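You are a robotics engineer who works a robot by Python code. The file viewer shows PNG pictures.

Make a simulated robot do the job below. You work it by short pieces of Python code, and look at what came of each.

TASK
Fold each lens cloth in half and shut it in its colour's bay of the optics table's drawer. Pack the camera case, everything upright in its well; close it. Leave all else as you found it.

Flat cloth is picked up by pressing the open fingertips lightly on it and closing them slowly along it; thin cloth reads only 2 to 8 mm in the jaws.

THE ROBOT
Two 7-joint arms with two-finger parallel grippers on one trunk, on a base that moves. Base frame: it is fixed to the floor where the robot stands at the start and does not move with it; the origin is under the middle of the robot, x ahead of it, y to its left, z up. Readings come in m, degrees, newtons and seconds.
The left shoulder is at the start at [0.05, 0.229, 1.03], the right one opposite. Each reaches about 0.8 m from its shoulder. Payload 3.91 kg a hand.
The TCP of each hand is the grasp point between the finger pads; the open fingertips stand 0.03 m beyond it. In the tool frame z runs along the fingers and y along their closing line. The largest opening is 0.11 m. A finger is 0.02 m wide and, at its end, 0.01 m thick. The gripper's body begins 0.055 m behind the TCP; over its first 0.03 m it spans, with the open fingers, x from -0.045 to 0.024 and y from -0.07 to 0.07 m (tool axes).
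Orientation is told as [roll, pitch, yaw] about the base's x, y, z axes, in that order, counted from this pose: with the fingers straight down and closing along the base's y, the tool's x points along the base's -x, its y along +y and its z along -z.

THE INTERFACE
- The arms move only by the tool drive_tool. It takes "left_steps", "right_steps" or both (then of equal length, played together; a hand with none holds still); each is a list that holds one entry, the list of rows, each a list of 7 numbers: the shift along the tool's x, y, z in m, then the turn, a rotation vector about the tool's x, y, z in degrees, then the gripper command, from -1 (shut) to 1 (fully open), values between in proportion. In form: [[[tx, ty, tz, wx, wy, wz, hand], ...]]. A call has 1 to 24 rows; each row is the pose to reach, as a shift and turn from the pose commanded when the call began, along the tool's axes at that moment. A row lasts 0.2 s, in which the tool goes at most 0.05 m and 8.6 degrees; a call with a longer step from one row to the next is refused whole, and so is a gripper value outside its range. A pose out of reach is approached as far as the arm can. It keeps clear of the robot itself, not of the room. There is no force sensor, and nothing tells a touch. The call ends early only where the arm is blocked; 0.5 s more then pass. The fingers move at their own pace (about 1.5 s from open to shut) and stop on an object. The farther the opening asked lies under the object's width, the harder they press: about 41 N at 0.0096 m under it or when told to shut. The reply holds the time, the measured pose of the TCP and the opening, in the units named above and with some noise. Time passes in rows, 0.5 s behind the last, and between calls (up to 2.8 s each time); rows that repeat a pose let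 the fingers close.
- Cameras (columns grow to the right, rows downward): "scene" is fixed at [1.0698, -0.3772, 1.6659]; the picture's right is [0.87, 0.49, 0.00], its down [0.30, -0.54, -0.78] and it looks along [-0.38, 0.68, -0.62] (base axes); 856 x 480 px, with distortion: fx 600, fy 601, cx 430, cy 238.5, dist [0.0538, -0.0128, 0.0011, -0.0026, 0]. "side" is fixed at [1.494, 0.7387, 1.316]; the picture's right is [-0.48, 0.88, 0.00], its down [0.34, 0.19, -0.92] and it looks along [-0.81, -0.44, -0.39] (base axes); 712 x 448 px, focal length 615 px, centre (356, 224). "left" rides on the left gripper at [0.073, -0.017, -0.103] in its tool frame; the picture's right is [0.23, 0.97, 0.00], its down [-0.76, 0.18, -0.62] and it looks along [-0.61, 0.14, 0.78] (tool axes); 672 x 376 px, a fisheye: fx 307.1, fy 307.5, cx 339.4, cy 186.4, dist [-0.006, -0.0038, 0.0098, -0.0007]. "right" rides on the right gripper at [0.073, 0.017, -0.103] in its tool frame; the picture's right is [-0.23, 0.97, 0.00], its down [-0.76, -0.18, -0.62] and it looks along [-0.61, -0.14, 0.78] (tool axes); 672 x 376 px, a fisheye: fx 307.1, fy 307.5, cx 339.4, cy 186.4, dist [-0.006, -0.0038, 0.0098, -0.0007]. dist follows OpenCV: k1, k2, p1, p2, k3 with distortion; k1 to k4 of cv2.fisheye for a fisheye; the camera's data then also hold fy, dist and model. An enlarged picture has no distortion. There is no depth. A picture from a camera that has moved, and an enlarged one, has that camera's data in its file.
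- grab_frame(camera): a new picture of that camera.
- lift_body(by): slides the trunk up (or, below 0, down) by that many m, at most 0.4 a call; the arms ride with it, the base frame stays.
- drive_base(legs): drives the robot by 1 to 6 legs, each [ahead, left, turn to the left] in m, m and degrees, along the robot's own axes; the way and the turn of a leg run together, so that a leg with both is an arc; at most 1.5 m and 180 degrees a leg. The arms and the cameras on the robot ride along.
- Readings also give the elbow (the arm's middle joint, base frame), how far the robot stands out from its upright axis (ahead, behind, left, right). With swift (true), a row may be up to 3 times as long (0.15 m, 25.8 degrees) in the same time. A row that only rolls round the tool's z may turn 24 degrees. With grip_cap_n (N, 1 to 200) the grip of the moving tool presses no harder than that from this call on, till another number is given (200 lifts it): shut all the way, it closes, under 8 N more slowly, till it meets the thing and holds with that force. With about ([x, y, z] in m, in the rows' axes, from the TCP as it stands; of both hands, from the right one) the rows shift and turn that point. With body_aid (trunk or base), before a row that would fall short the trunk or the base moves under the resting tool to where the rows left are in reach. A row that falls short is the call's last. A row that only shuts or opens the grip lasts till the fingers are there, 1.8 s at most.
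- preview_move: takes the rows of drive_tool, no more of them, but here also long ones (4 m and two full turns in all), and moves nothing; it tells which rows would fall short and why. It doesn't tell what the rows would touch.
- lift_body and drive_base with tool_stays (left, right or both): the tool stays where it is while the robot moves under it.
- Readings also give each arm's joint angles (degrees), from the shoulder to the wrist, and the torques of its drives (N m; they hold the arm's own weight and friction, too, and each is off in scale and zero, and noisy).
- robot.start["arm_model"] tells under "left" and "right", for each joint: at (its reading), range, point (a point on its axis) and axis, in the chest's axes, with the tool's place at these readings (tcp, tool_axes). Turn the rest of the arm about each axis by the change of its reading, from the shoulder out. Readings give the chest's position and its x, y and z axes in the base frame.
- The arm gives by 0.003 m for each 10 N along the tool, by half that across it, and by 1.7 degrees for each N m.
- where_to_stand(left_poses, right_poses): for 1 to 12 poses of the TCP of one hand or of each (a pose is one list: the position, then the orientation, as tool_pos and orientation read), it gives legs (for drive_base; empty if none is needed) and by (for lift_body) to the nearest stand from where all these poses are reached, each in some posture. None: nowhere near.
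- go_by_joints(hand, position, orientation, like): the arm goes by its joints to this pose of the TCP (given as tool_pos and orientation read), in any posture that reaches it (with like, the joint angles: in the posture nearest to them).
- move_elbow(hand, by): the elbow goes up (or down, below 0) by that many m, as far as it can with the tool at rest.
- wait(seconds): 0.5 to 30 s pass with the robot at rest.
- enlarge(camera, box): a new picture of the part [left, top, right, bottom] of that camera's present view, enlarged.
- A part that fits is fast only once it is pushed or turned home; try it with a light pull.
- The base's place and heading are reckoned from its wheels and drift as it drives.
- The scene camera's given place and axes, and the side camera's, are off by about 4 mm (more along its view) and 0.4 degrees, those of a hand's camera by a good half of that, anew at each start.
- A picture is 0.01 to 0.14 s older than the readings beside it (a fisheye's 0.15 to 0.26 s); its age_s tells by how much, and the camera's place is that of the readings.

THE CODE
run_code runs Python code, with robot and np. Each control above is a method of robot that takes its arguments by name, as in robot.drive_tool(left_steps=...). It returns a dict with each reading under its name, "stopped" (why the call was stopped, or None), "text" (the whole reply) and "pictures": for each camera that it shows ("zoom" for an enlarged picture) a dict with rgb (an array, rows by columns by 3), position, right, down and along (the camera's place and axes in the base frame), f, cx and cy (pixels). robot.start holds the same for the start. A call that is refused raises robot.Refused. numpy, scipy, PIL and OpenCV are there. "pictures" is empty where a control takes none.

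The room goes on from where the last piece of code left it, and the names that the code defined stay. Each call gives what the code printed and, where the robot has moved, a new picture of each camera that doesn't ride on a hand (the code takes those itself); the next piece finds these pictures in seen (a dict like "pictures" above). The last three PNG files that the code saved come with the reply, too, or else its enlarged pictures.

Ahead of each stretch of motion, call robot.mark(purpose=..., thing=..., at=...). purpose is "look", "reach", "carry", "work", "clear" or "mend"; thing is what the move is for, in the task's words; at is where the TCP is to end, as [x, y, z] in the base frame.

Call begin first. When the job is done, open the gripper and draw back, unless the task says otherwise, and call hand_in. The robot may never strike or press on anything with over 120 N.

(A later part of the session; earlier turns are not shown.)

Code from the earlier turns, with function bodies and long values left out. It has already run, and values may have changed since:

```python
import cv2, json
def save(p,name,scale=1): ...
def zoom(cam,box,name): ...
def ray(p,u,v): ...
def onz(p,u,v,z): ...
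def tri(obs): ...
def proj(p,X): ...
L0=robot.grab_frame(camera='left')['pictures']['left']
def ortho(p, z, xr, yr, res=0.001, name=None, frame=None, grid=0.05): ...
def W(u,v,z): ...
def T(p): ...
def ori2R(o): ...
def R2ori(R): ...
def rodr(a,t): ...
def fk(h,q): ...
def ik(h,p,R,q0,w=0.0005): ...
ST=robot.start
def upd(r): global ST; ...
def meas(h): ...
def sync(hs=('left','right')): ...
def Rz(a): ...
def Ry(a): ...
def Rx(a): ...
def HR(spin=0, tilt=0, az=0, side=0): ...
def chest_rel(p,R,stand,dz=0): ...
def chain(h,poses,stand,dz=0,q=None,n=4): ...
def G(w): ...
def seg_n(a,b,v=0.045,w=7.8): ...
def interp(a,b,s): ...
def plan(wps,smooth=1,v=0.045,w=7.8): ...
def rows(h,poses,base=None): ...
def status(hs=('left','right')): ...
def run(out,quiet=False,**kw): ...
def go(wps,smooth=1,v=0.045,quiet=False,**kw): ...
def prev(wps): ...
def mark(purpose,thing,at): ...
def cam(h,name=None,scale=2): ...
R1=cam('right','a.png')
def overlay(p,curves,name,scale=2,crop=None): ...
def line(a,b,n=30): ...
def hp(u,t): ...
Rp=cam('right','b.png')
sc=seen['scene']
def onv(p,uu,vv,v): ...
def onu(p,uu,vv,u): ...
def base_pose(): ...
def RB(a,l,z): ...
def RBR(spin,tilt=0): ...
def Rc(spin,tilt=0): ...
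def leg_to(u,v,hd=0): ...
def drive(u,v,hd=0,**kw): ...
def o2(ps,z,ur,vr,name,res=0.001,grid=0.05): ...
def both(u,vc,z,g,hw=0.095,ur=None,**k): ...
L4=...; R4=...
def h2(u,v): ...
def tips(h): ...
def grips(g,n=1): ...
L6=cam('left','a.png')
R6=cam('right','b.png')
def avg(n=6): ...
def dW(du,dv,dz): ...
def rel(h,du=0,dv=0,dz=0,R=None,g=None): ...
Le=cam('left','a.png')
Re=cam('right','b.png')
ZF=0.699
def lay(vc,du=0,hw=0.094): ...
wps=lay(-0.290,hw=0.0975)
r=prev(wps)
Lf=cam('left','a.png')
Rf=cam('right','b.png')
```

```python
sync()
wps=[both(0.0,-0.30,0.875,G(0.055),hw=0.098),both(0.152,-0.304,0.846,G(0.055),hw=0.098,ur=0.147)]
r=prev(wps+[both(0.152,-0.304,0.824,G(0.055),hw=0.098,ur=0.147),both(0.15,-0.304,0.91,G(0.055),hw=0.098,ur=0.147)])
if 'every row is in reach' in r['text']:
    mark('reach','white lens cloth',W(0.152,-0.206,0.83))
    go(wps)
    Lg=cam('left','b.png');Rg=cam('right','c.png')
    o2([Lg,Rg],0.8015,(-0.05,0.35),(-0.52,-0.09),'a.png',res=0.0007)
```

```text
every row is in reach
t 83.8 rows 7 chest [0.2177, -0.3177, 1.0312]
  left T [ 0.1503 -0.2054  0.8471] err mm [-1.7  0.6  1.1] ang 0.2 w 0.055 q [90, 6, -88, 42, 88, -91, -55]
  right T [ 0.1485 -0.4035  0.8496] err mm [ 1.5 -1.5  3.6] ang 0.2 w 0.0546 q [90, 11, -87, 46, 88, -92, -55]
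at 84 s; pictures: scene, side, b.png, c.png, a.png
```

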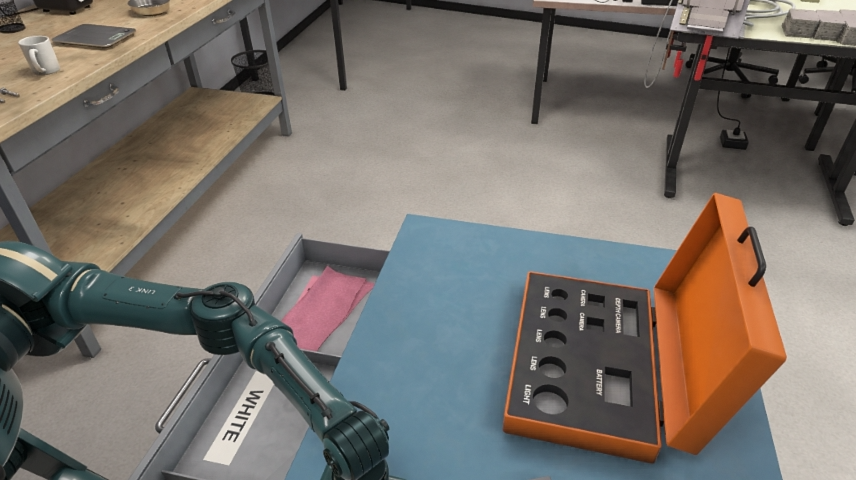

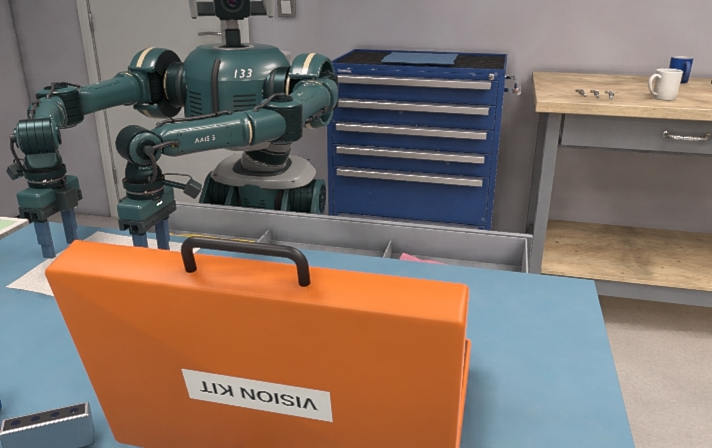

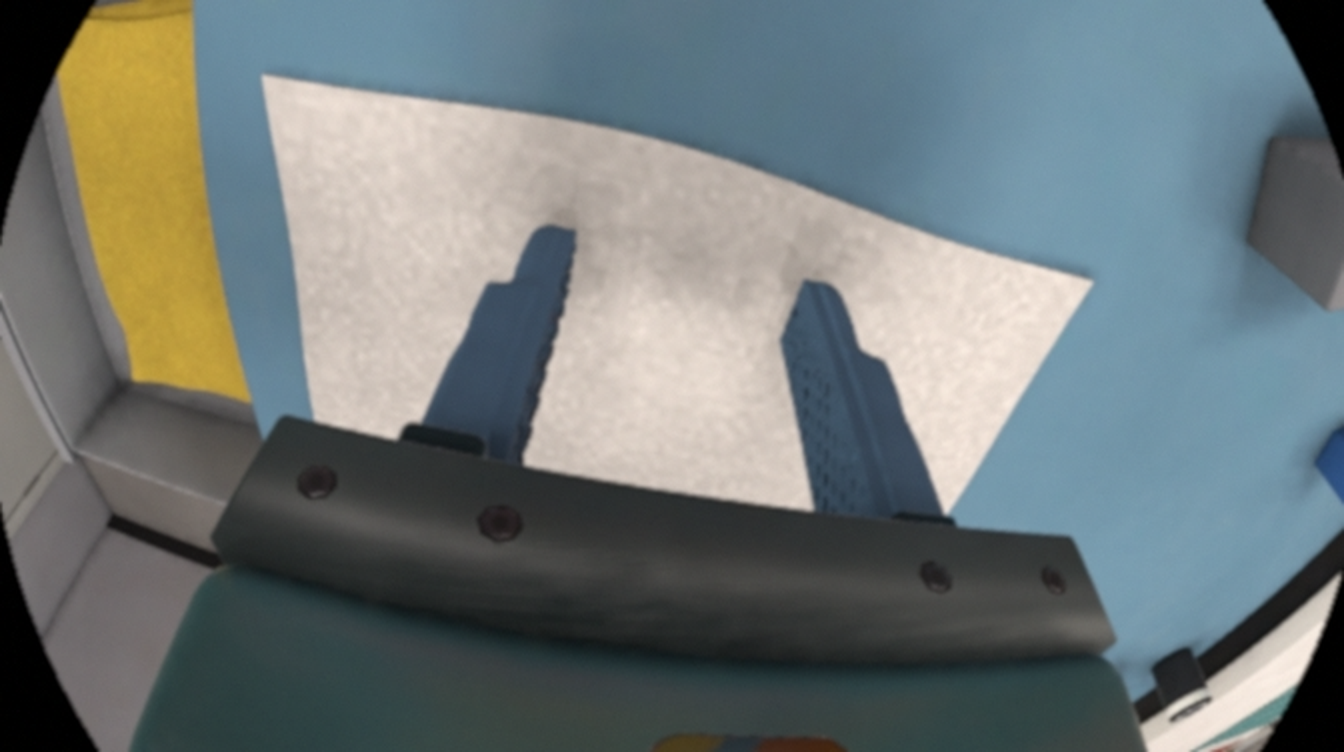

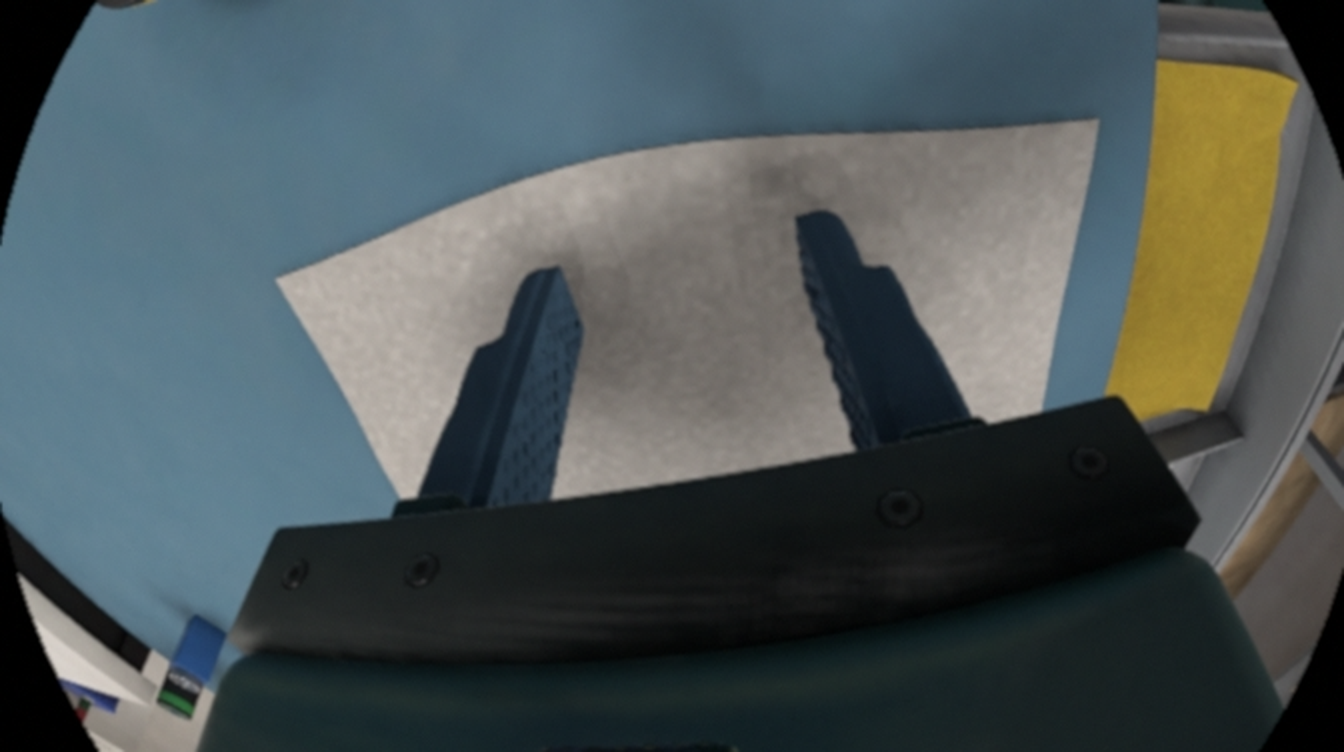

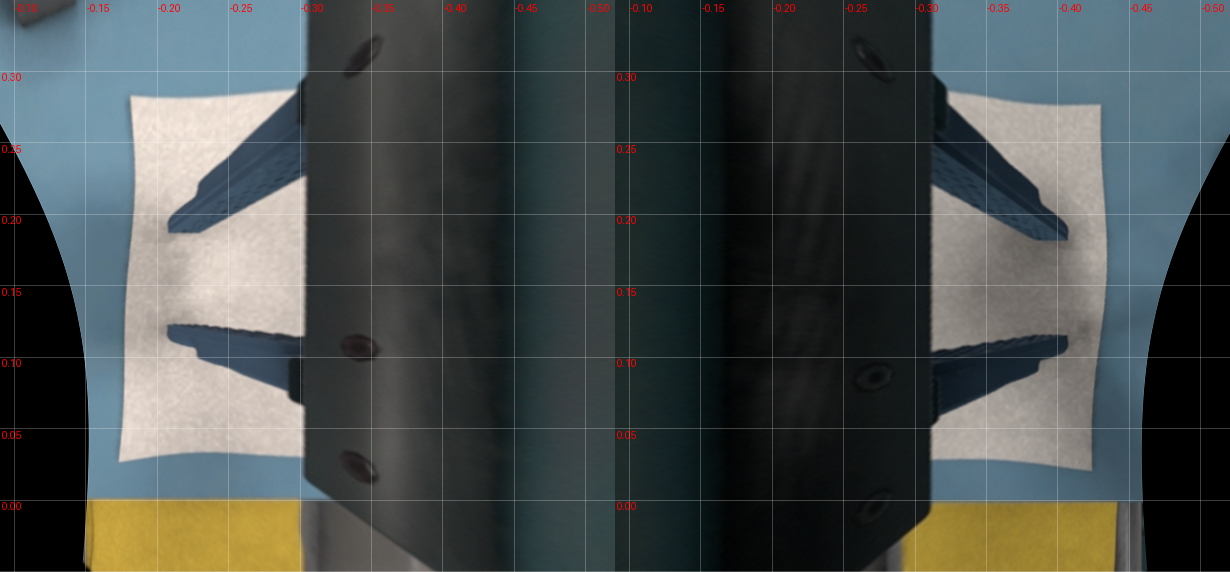

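```python
tq0={h:np.array(ST[h+'_joint torques']) for h in('left','right')}
go([dict(left=rel('left',0.0025,0,-0.011),right=rel('right',0.002,-0.001,-0.012)),dict(left=rel('left',0.0025,0,-0.0205),right=rel('right',0.002,-0.001,-0.0225),n=2)],smooth=0)
dt={h:np.array(ST[h+'_joint torques'])-tq0[h] for h in tq0}; print(dt)
if all(dt[h][0]<-3 for h in dt):
    mark('work','white lens cloth',W(0.153,-0.206,0.83))
    go([grips(-1,6)],smooth=0,grip_cap_n=25)
Lh=cam('left','b.png');Rh_=cam('right','c.png')
o2([Lh,Rh_],0.8015,(-0.05,0.35),(-0.52,-0.09),'a.png',res=0.0007)
```

```text
t 84.6 rows 3 chest [0.2169, -0.319, 1.0323]
  left T [ 0.1532 -0.2064  0.8311] err mm [-1.3 -0.4  5.6] ang 0.4 w 0.0548 q [88, 5, -88, 40, 87, -90, -56]
  right T [ 0.1528 -0.4049  0.8318] err mm [ 3.8 -1.9  8.3] ang 0.2 w 0.0546 q [88, 11, -87, 45, 87, -90, -56]
{'left': array([-5.69, -1.04, -1.62, -0.21,  0.24, -0.21, -0.07]), 'right': array([-6.26, -0.83, -1.69, -0.58,  0.06, -0.05, -0.12])}
t 88.6 rows 6 chest [0.2154, -0.3193, 1.031]
  left T [ 0.1522 -0.2069  0.8318] err mm [-2.3 -0.9  6.3] ang 0.5 w 0.0022 q [88, 5, -88, 40, 87, -90, -56]
  right T [ 0.1496 -0.4034  0.8308] err mm [ 0.6 -0.4  7.3] ang 0.2 w 0.0026 q [88, 11, -87, 45, 87, -90, -56]
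at 89 s; pictures: scene, side, b.png, c.png, a.png
```

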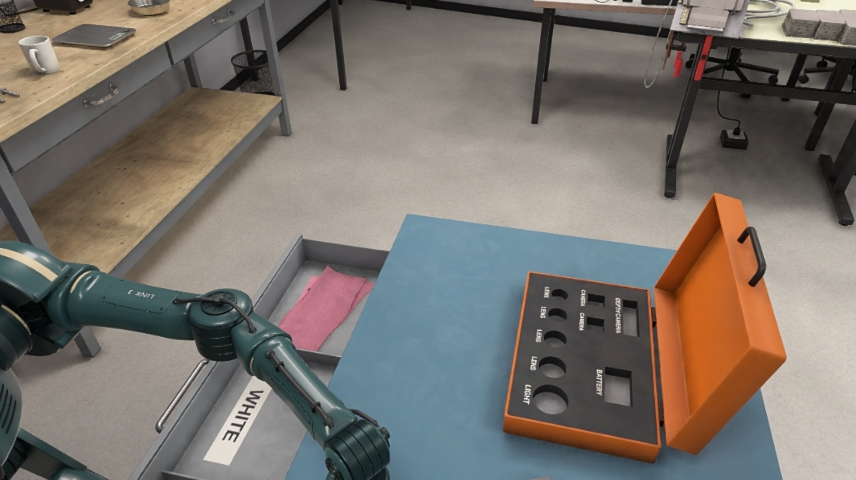

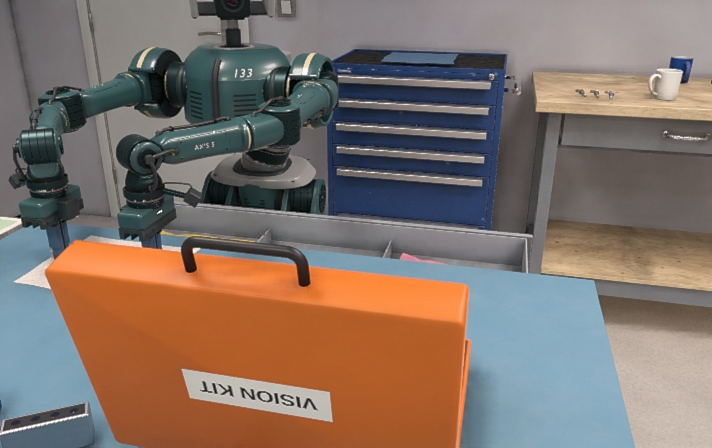

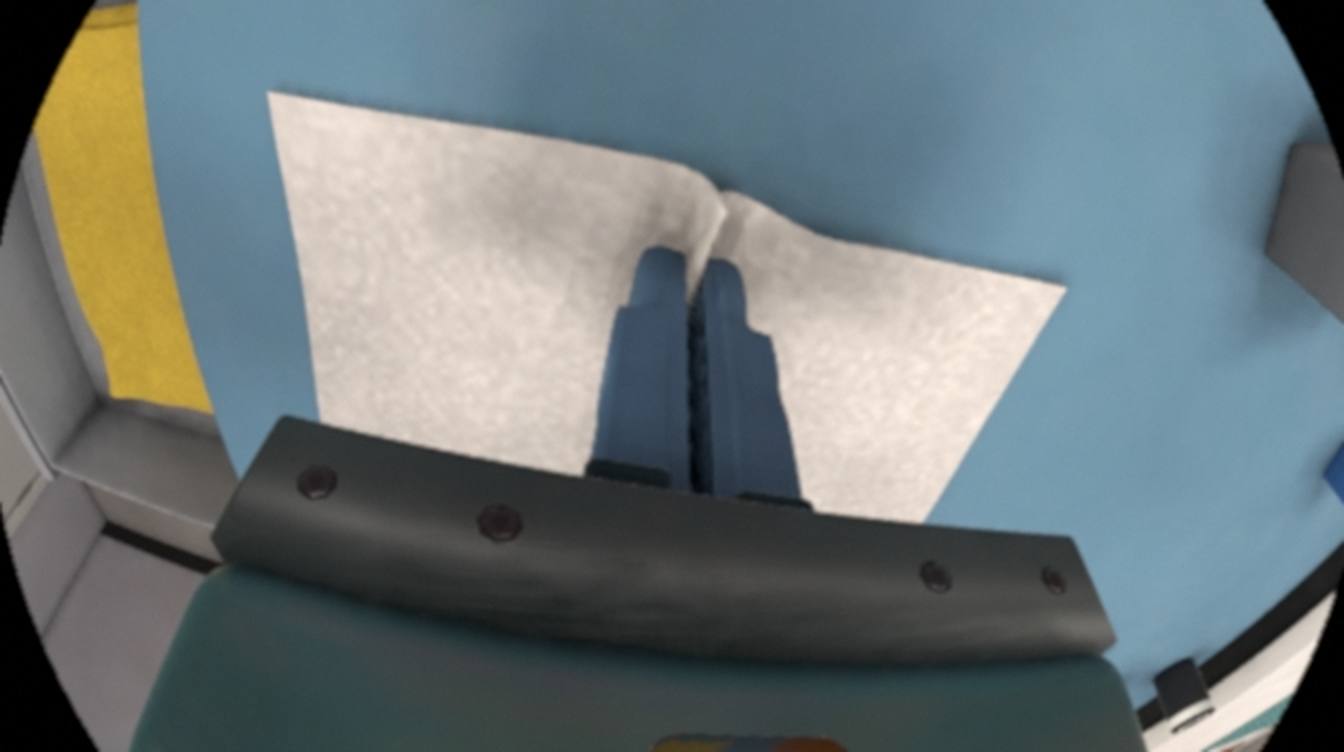

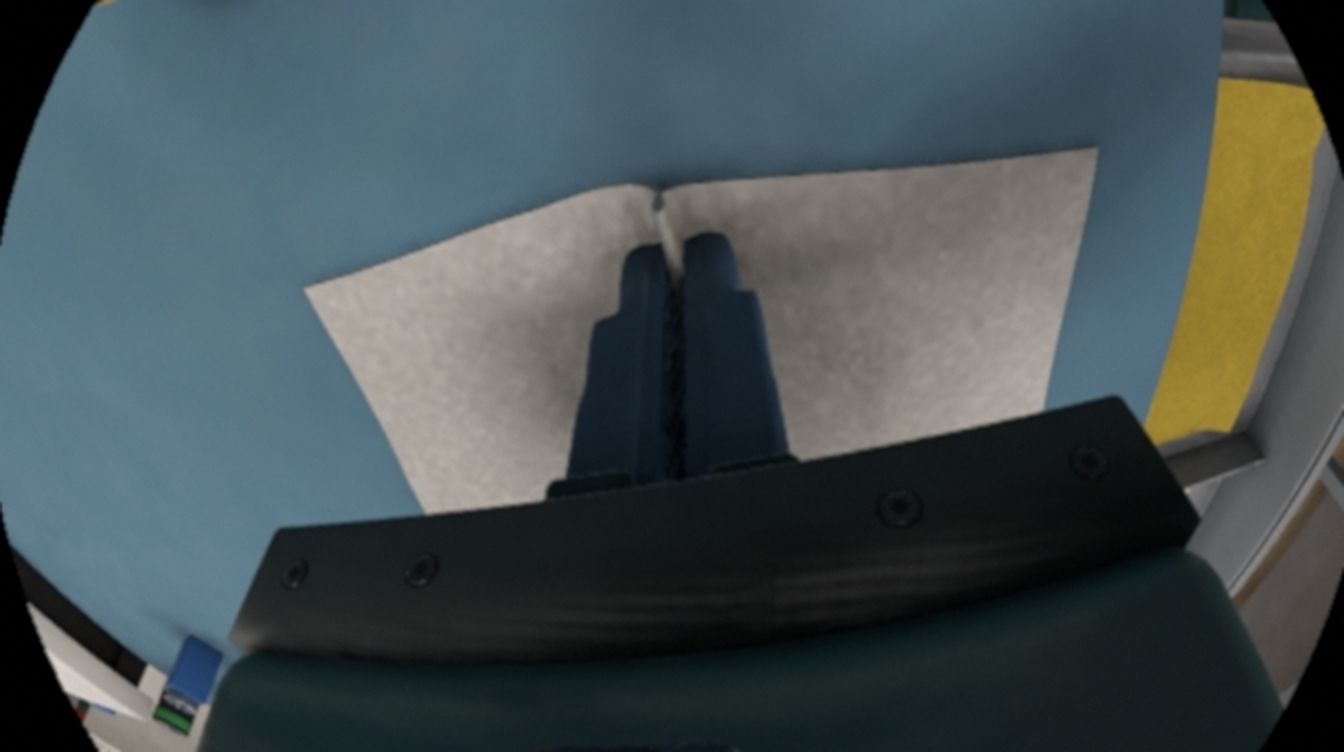

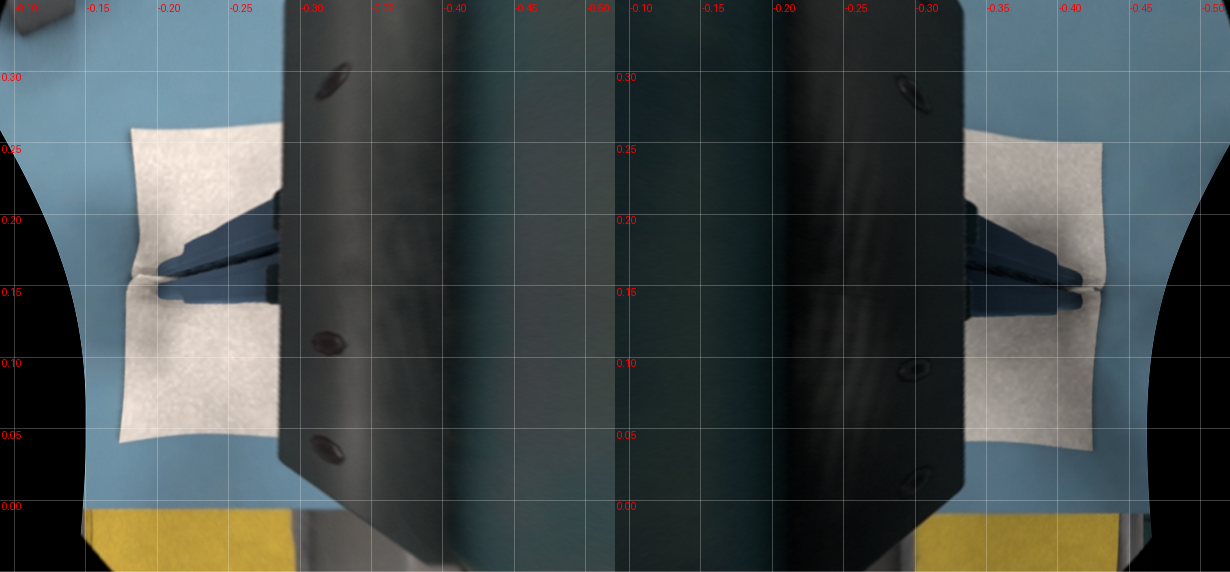

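```python
mark('work','white lens cloth',W(0.12,-0.206,0.965))
go([dict(left=rel('left',0,0,0.03),right=rel('right',0,0,0.03),v=0.015),dict(left=rel('left',-0.004,0,0.09),right=rel('right',-0.001,0.001,0.092),v=0.03),dict(left=rel('left',-0.03,0,0.143),right=rel('right',-0.027,0.001,0.145),v=0.03)])
Li=cam('left');Ri=cam('right')
if min(ST['left_grip_width'],ST['right_grip_width'])>0.0015:
    mark('carry','white lens cloth',W(-0.184,0.113,0.737))
    go([dict(left=rel('left',-0.165,0.01,-0.02),right=rel('right',-0.165,0.01,-0.02),v=0.035)])
    drive(-0.469,0.012)
    status()
    Lj=cam('left');Rj=cam('right')
    o2([Lj,Rj],0.699,(-0.3,0.1),(-0.2,0.25),'c.png',res=0.0007)
save(Li,'a.png',2);save(Ri,'b.png',2)
```

```text
t 90.5 rows 7 chest [0.2184, -0.3189, 1.0306]
  left T [ 0.1225 -0.2058  0.9679] err mm [-2.   0.2 -0.6] ang 0.4 w 0.0022 q [101, 10, -84, 50, 93, -103, -49]
  right T [ 0.1237 -0.4033  0.9711] err mm [ 1.7 -1.3  2.6] ang 0.2 w 0.0026 q [101, 13, -84, 51, 93, -103, -51]
t 92.6 rows 5 chest [0.2184, -0.3189, 1.031]
  left T [-0.0397 -0.1973  0.9486] err mm [ 0.8 -1.3  0.1] ang 0.5 w 0.0022 q [99, 31, -81, 103, 100, -101, -16]
  right T [-0.0393 -0.3942  0.9495] err mm [ 3.7 -2.2  1. ] ang 0.2 w 0.0026 q [99, 32, -81, 103, 100, -102, -18]
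drive None t 95.9 base T [-0.4646  0.0167  0.    ] hd 0.2 chest [0.1374, -0.0208, 1.0309]
  left T [-0.0398  0.1111  0.9468] err mm [0. 0. 0.] ang 0.0 w 0.0022 q [99, 31, -81, 103, 100, -101, -16]
  right T [-0.0387 -0.084   0.9485] err mm [0. 0. 0.] ang 0.0 w 0.0026 q [99, 32, -81, 103, 100, -102, -18]
at 96 s; pictures: scene, side, c.png, a.png, b.png
```

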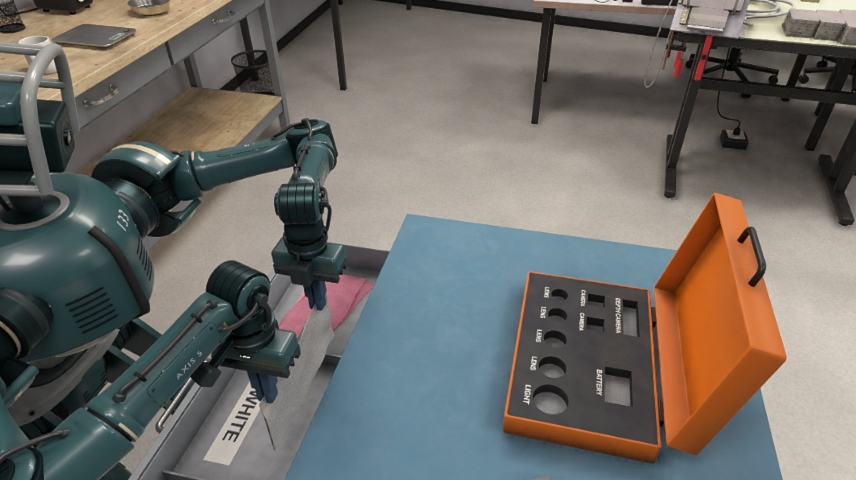

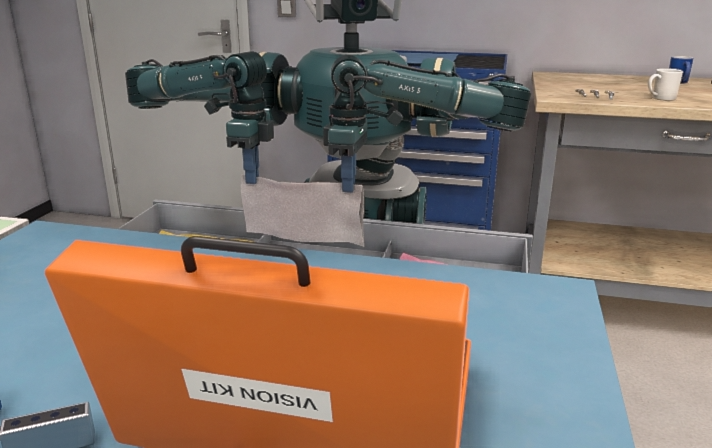

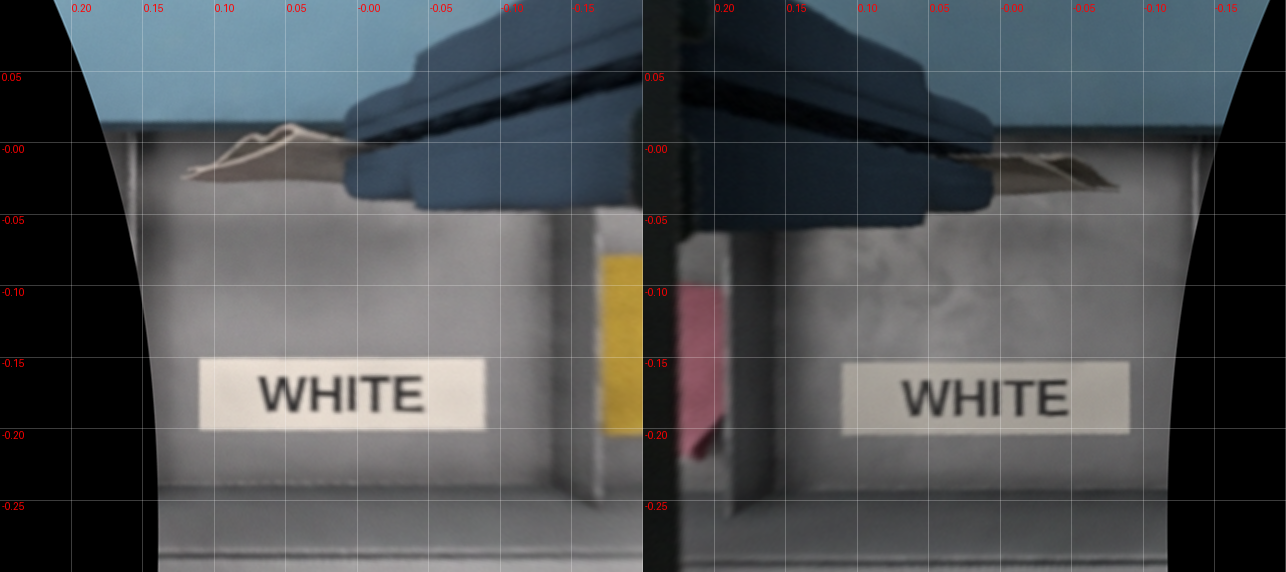

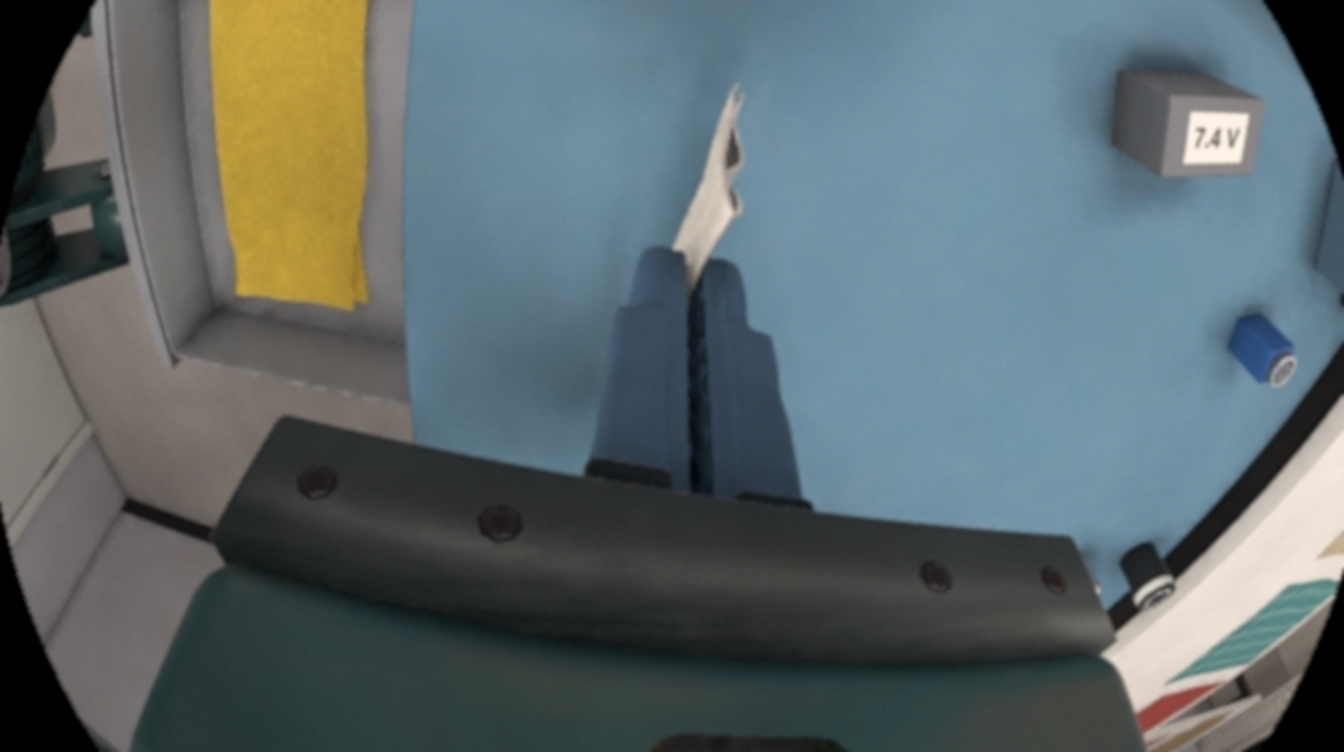

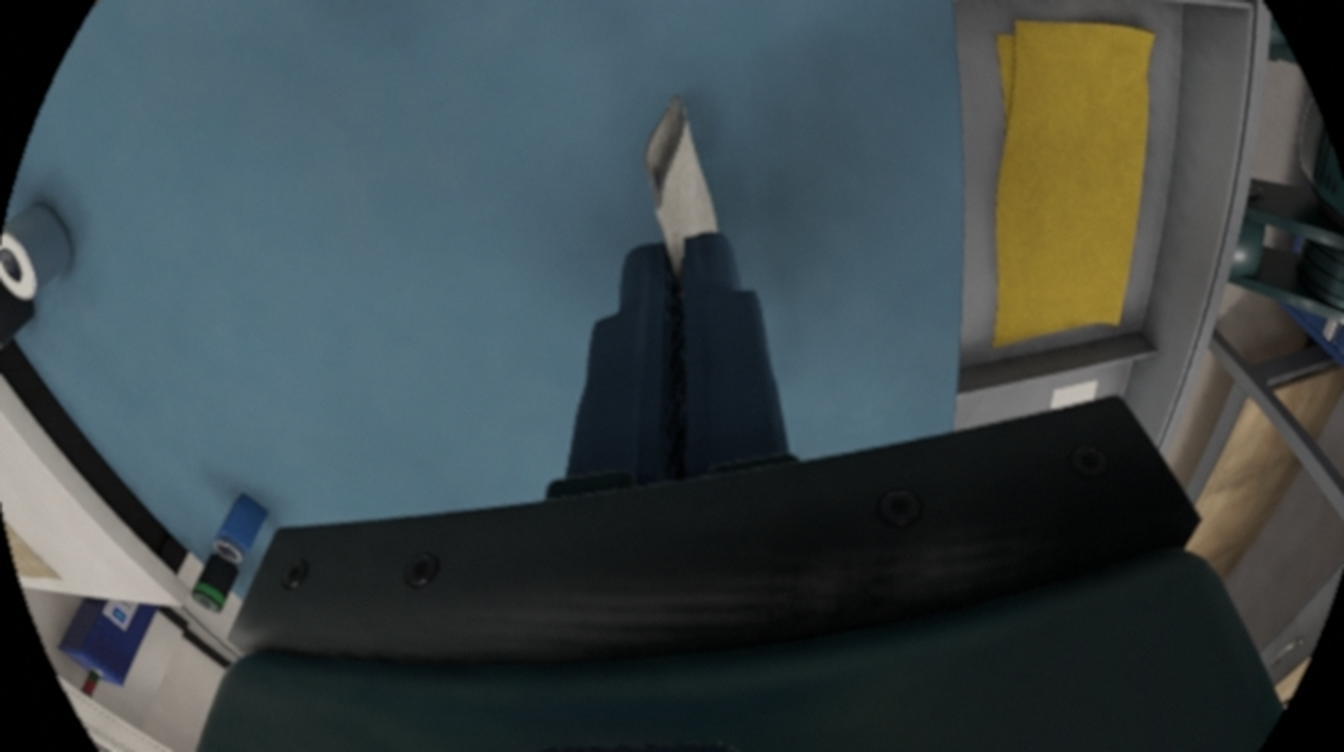

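```python
wps=lay(0.010,hw=0.0975)
r=prev(wps)
if 'every row is in reach' in r['text']:
    go(wps)
    mark('clear','white lens cloth',W(-0.17,0.108,0.86))
    go([both(-0.191,0.01,ZF+0.041,G(0.027),hw=0.0975,n=3),both(-0.191,0.01,ZF+0.058,G(0.027),hw=0.0975),both(-0.175,0.01,0.85,G(0.03),hw=0.0975)])
    Lk=cam('left','a.png');Rk=cam('right','b.png')
    o2([Lk,Rk],0.702,(-0.26,0.0),(-0.16,0.18),'c.png',res=0.0005)
```

```text
every row is in reach
t 98.9 rows 13 chest [0.1381, -0.0221, 1.032]
  left T [-0.184   0.1082  0.7395] err mm [0.  0.7 2.5] ang 0.2 w 0.0022 q [76, 34, -100, 131, 70, -85, 9]
  right T [-0.1854 -0.089   0.7372] err mm [-1.4 -1.5  0.2] ang 0.4 w 0.0026 q [76, 38, -100, 133, 69, -84, 6]
t 101.2 rows 7 chest [0.1381, -0.0221, 1.032]
  left T [-0.1765  0.1063  0.8511] err mm [-1.5 -1.2  1.1] ang 0.2 w 0.0301 q [88, 34, -85, 134, 91, -94, 9]
  right T [-0.1758 -0.0895  0.8481] err mm [-0.8 -2.  -1.9] ang 0.2 w 0.0303 q [88, 39, -86, 136, 90, -93, 7]
at 101 s; pictures: scene, side, a.png, b.png, c.png
```

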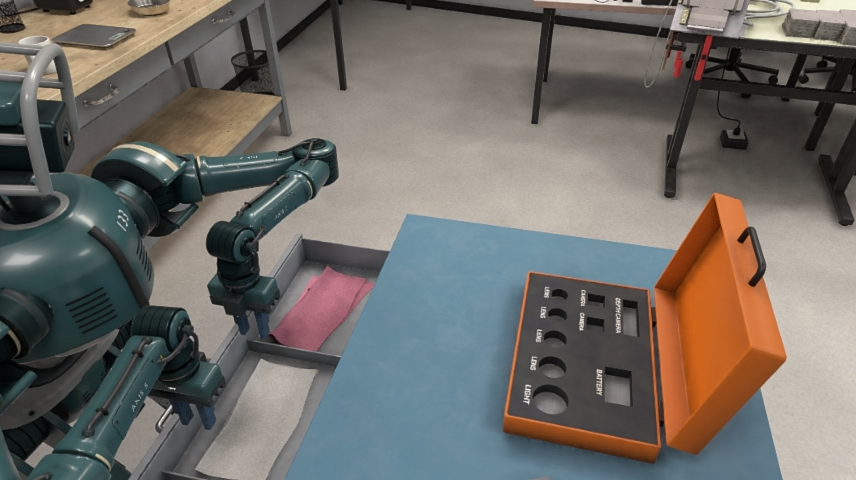

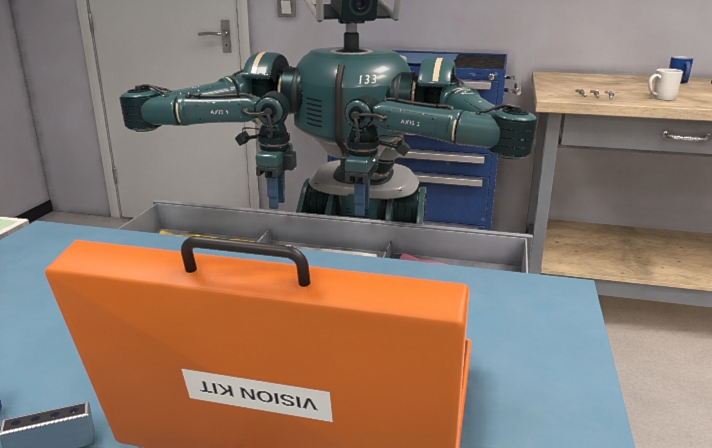

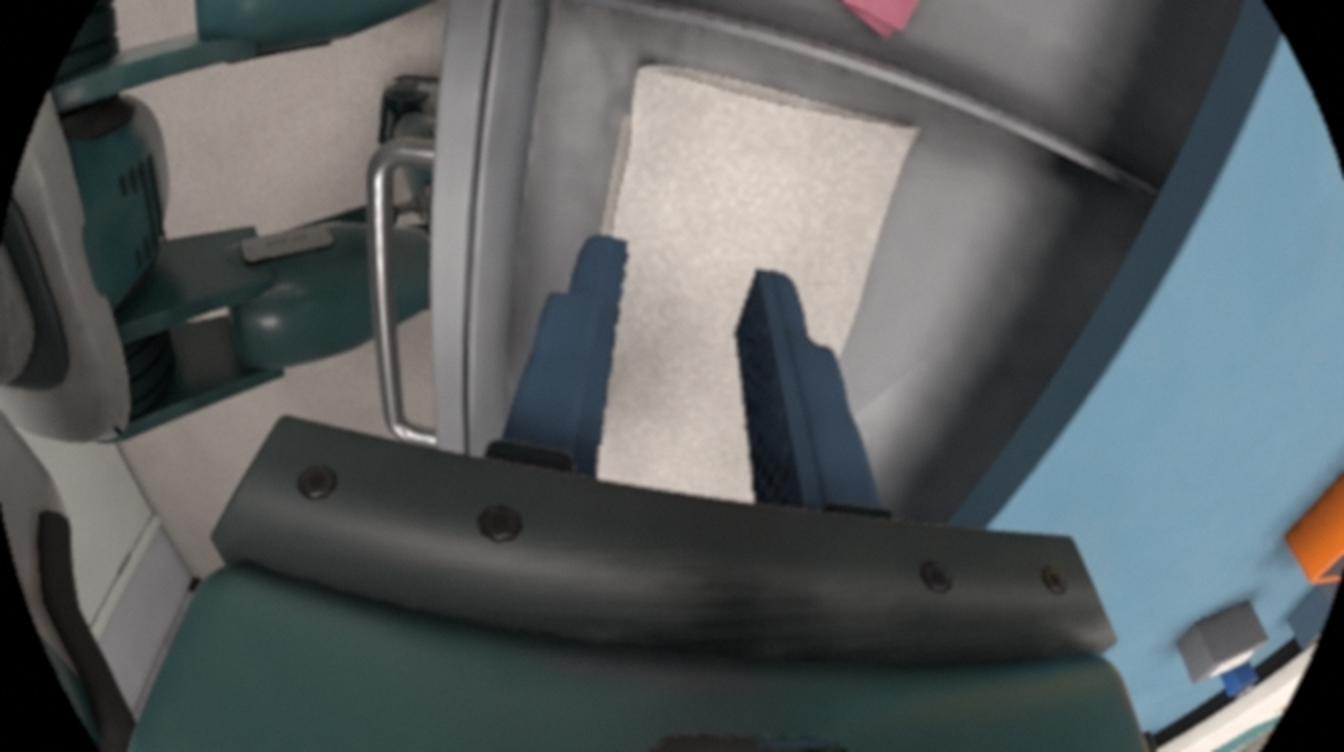

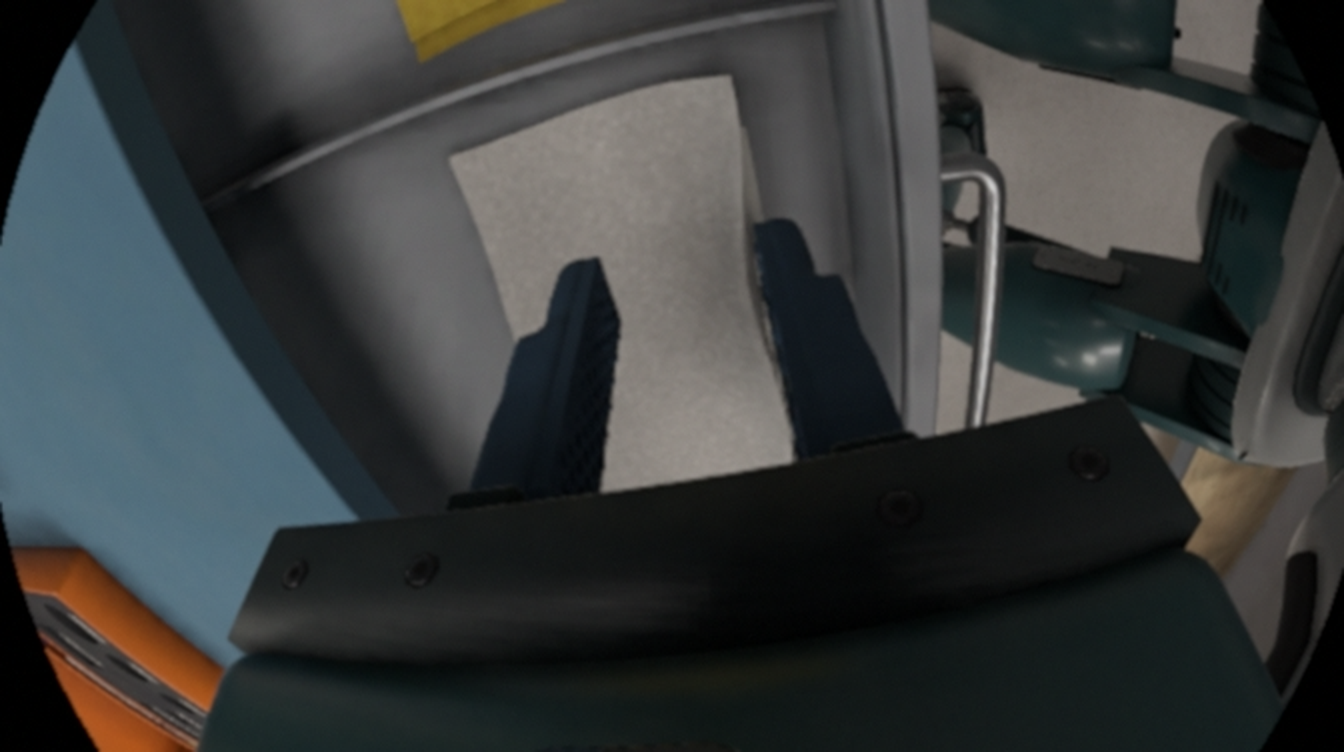

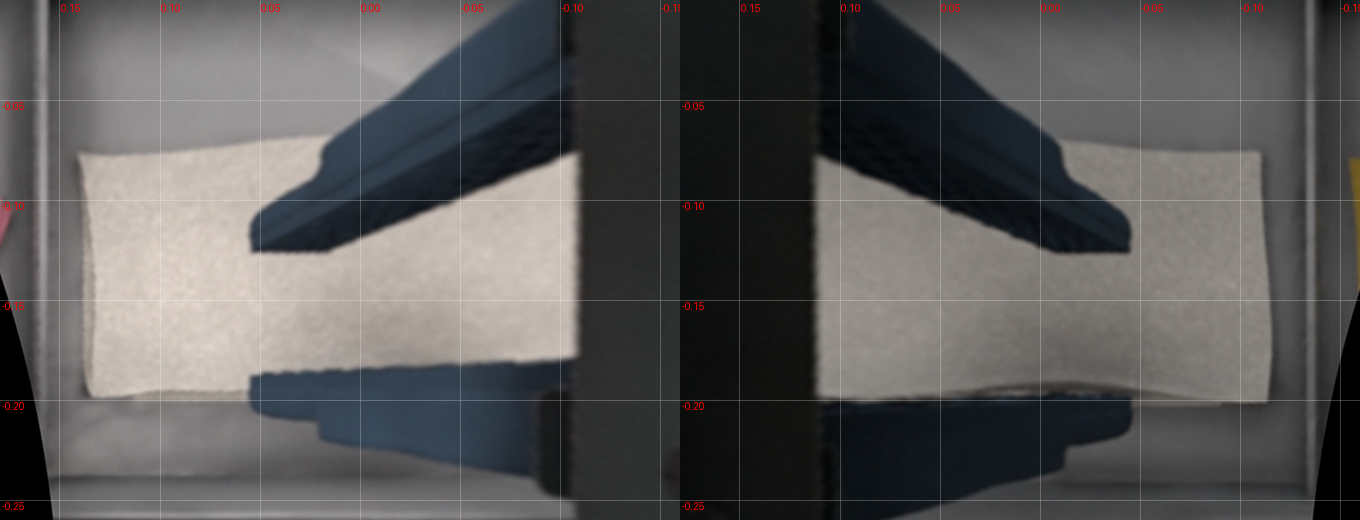

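```python
def tt(n,o):
    x,e=tri([(p,*h2(u,v)) for p,u,v in o]); print(n,T(x),e); return x
tt('blue2 top',[(Li,1282,372),(Ri,228,551),(Re,122,568)])
tt('green top',[(Ri,208,600),(L6,1180,572),(L4,1220,682),(Re,124,606)])
tt('blue1 top',[(L6,1220,521),(R6,52,428)])
tt('white lens top',[(Li,1156,597),(Le,1231,609)])
tt('light top',[(Le,1172,616),(Ri,10,266)])
tt('battery top',[(Li,1215,137),(R6,202,265),(R4,93,410)])
tt('depth top',[(L6,1148,540),(R6,62,371)])
tt('yellow lens top',[(Re,45,116),(L0,46,447)])
for p,uv in [(sc,(762,395)),(sc,(782,478))]: print(T(onz(p,*uv,0.8)))
z=zoom('side',[0,330,160,448],'a.png')
def rect(p,look,fov=70,size=(1000,700),name=None,up=(0,0,1)):
    a=np.array(look)-p['position'];a/=np.linalg.norm(a);r=np.cross(a,up);r/=np.linalg.norm(r);d=np.cross(a,r)
    f=size[0]/2/np.tan(np.radians(fov/2));X,Y=np.meshgrid((np.arange(size[0])-size[0]/2)/f,(np.arange(size[1])-size[1]/2)/f)
    P=p['position']+a+X[...,None]*r+Y[...,None]*d
    uv=proj(p,P.reshape(-1,3)).astype(np.float32).reshape(X.shape+(2,))
    q=dict(rgb=cv2.remap(p['rgb'],uv[...,0],uv[...,1],cv2.INTER_CUBIC),position=p['position'],right=r,down=d,along=a,f=f,cx=size[0]/2,cy=size[1]/2)
    if name: save(q,name)
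    return q
q1=rect(R1,W(0.5,-0.05,0.85),60,name='b.png')
q2=rect(Rp,W(0.5,-0.1,0.85),60,name='c.png')
```

```text
blue2 top [ 0.5537 -0.2085  0.8549] [0.0, 0.002, 0.002]
green top [ 0.69   -0.123   0.8522] [0.0033, 0.0047, 0.0094, 0.002]
blue1 top [ 0.6637 -0.0446  0.8498] [0.0012, 0.0012]
white lens top [ 0.6667 -0.4681  0.8603] [0.0013, 0.0013]
light top [ 0.5756 -0.494   0.8429] [0.0008, 0.0008]
battery top [ 0.3588 -0.106   0.8525] [0.0041, 0.0031, 0.0021]
depth top [ 0.5886 -0.0821  0.8425] [0.0013, 0.0013]
yellow lens top [ 0.2405 -0.5322  0.84  ] [0.0029, 0.0029]
[0.7415 0.2063 0.8   ]
[0.7421 0.0498 0.8   ]
at 101 s; pictures: a.png, b.png, c.png
```

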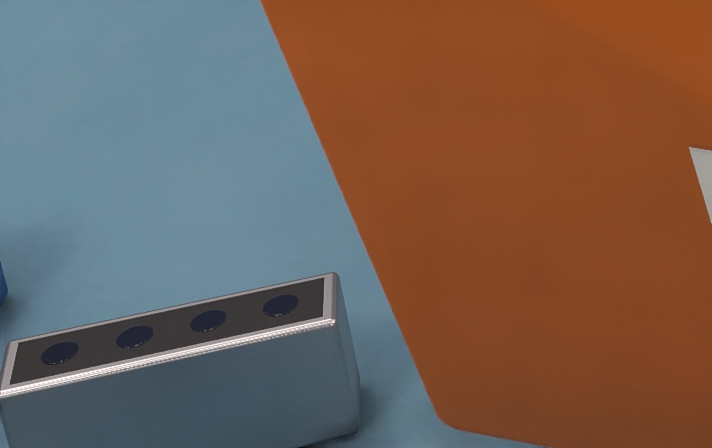

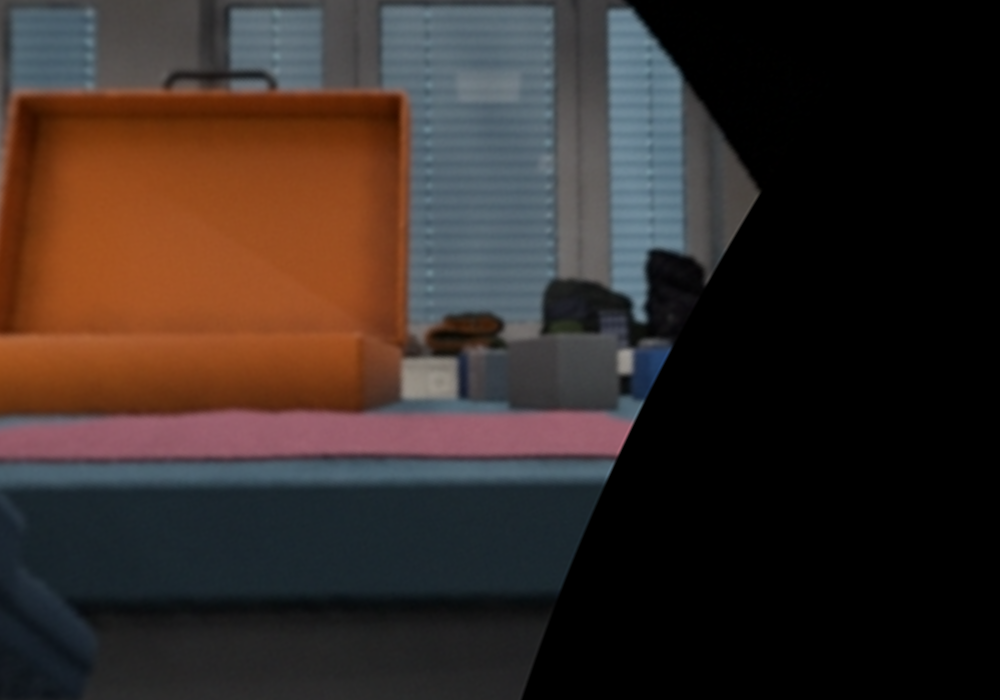

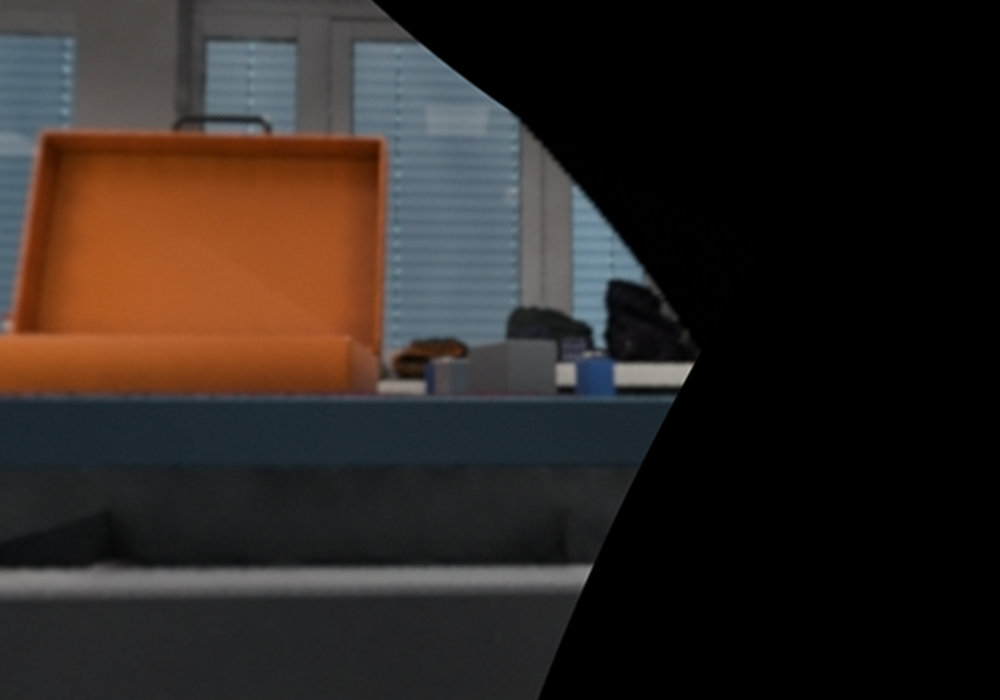

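```python
sync()
def tipP(u,v,z,R): return W(u,v,z)-0.03*R[:,2]
def tp(u,v,z,R,g=None): return (tipP(u,v,z,R),R,g)
vv=-0.13
wps=[{'right':tp(-0.275,vv,0.805,HR(90,-12),-1)},{'right':tp(-0.285,vv,0.75,HR(90,-10),-1)},{'right':tp(-0.22,vv,0.745,HR(90,8),-1)},{'right':tp(-0.12,vv,0.74,HR(90,35),-1)},{'right':tp(-0.02,vv,0.735,HR(90,50),-1)}]
r=prev(wps)
o2([Lk,Rk],0.770,(-0.34,-0.2),(-0.2,0.2),'a.png',res=0.0006,grid=0.02)
```

```text
right hand would fall short: row 1, 2, 3, 4, 5 (row 1: joint 4 at its end (1 is at the shoulder); short by 0.036 m and 4.0 degrees; another posture of the arm reaches the last pose; with body_aid the robot looks for a place from which the rows are in reach)
at 101 s; pictures: scene, side, a.png
```

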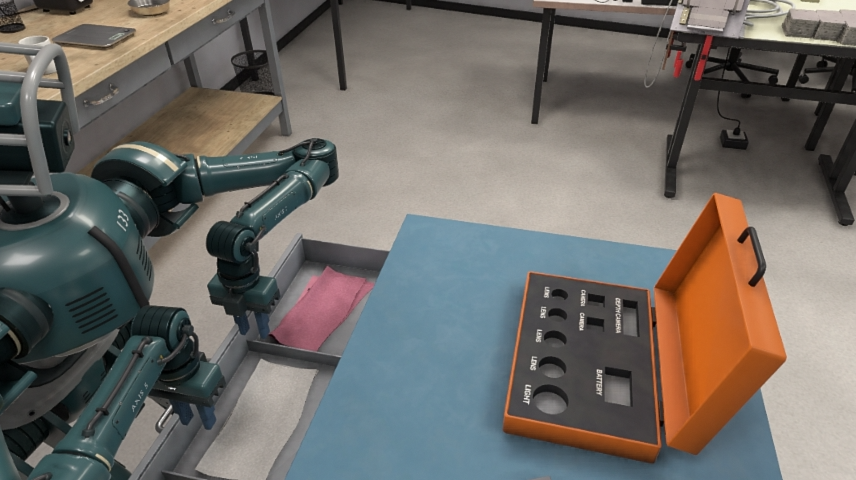

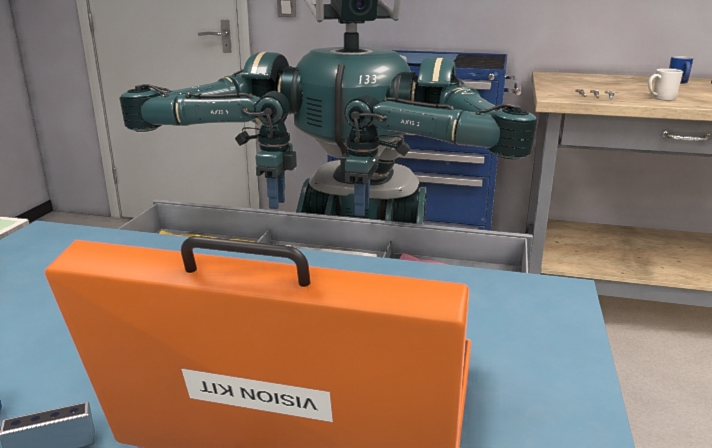

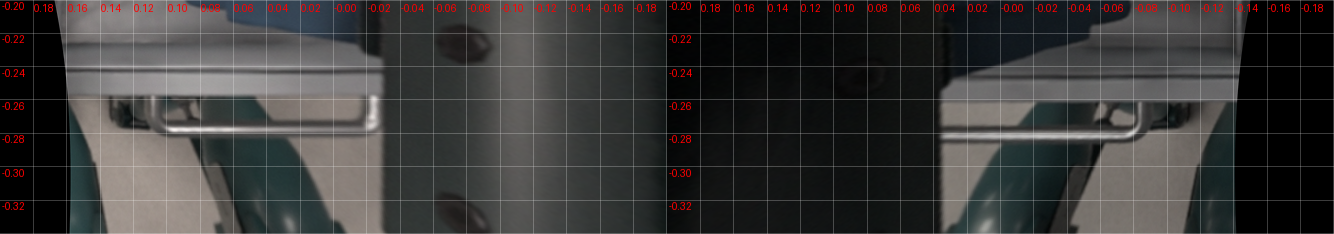

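```python
def pushw(vv,t0,h='right',s=90):
    return [{h:tp(-0.28,vv,0.80,HR(s,t0),-1)},{h:tp(-0.286,vv,0.752,HR(s,t0),-1)},{h:tp(-0.22,vv,0.75,HR(s,5),-1)},{h:tp(-0.12,vv,0.748,HR(s,33),-1)},{h:tp(-0.02,vv,0.745,HR(s,52),-1)}]
for vv,t0 in [(-0.08,-12),(-0.08,-18),(-0.05,-12),(-0.02,-12),(-0.38,-10),(-0.42,0)]:
    print(vv,t0); prev(pushw(vv,t0))
```

```text
-0.08 -12
every row is in reach
-0.08 -18
every row is in reach
-0.05 -12
every row is in reach
-0.02 -12
every row is in reach
-0.38 -10
right hand would fall short: row 1, 2, 3, 4 (row 1: joint 4 at its end (1 is at the shoulder); short by 0.224 m and 7.0 degrees; another posture of the arm reaches the last pose; with body_aid the robot looks for a place from which the rows are in reach)
-0.42 0
right hand would fall short: row 1, 2, 3, 4, 5 (row 1: joint 4 at its end (1 is at the shoulder); short by 0.279 m and 0.0 degrees; another posture of the arm reaches the last pose; with body_aid the robot looks for a place from which the rows are in reach)
at 101 s; pictures: scene, side
```

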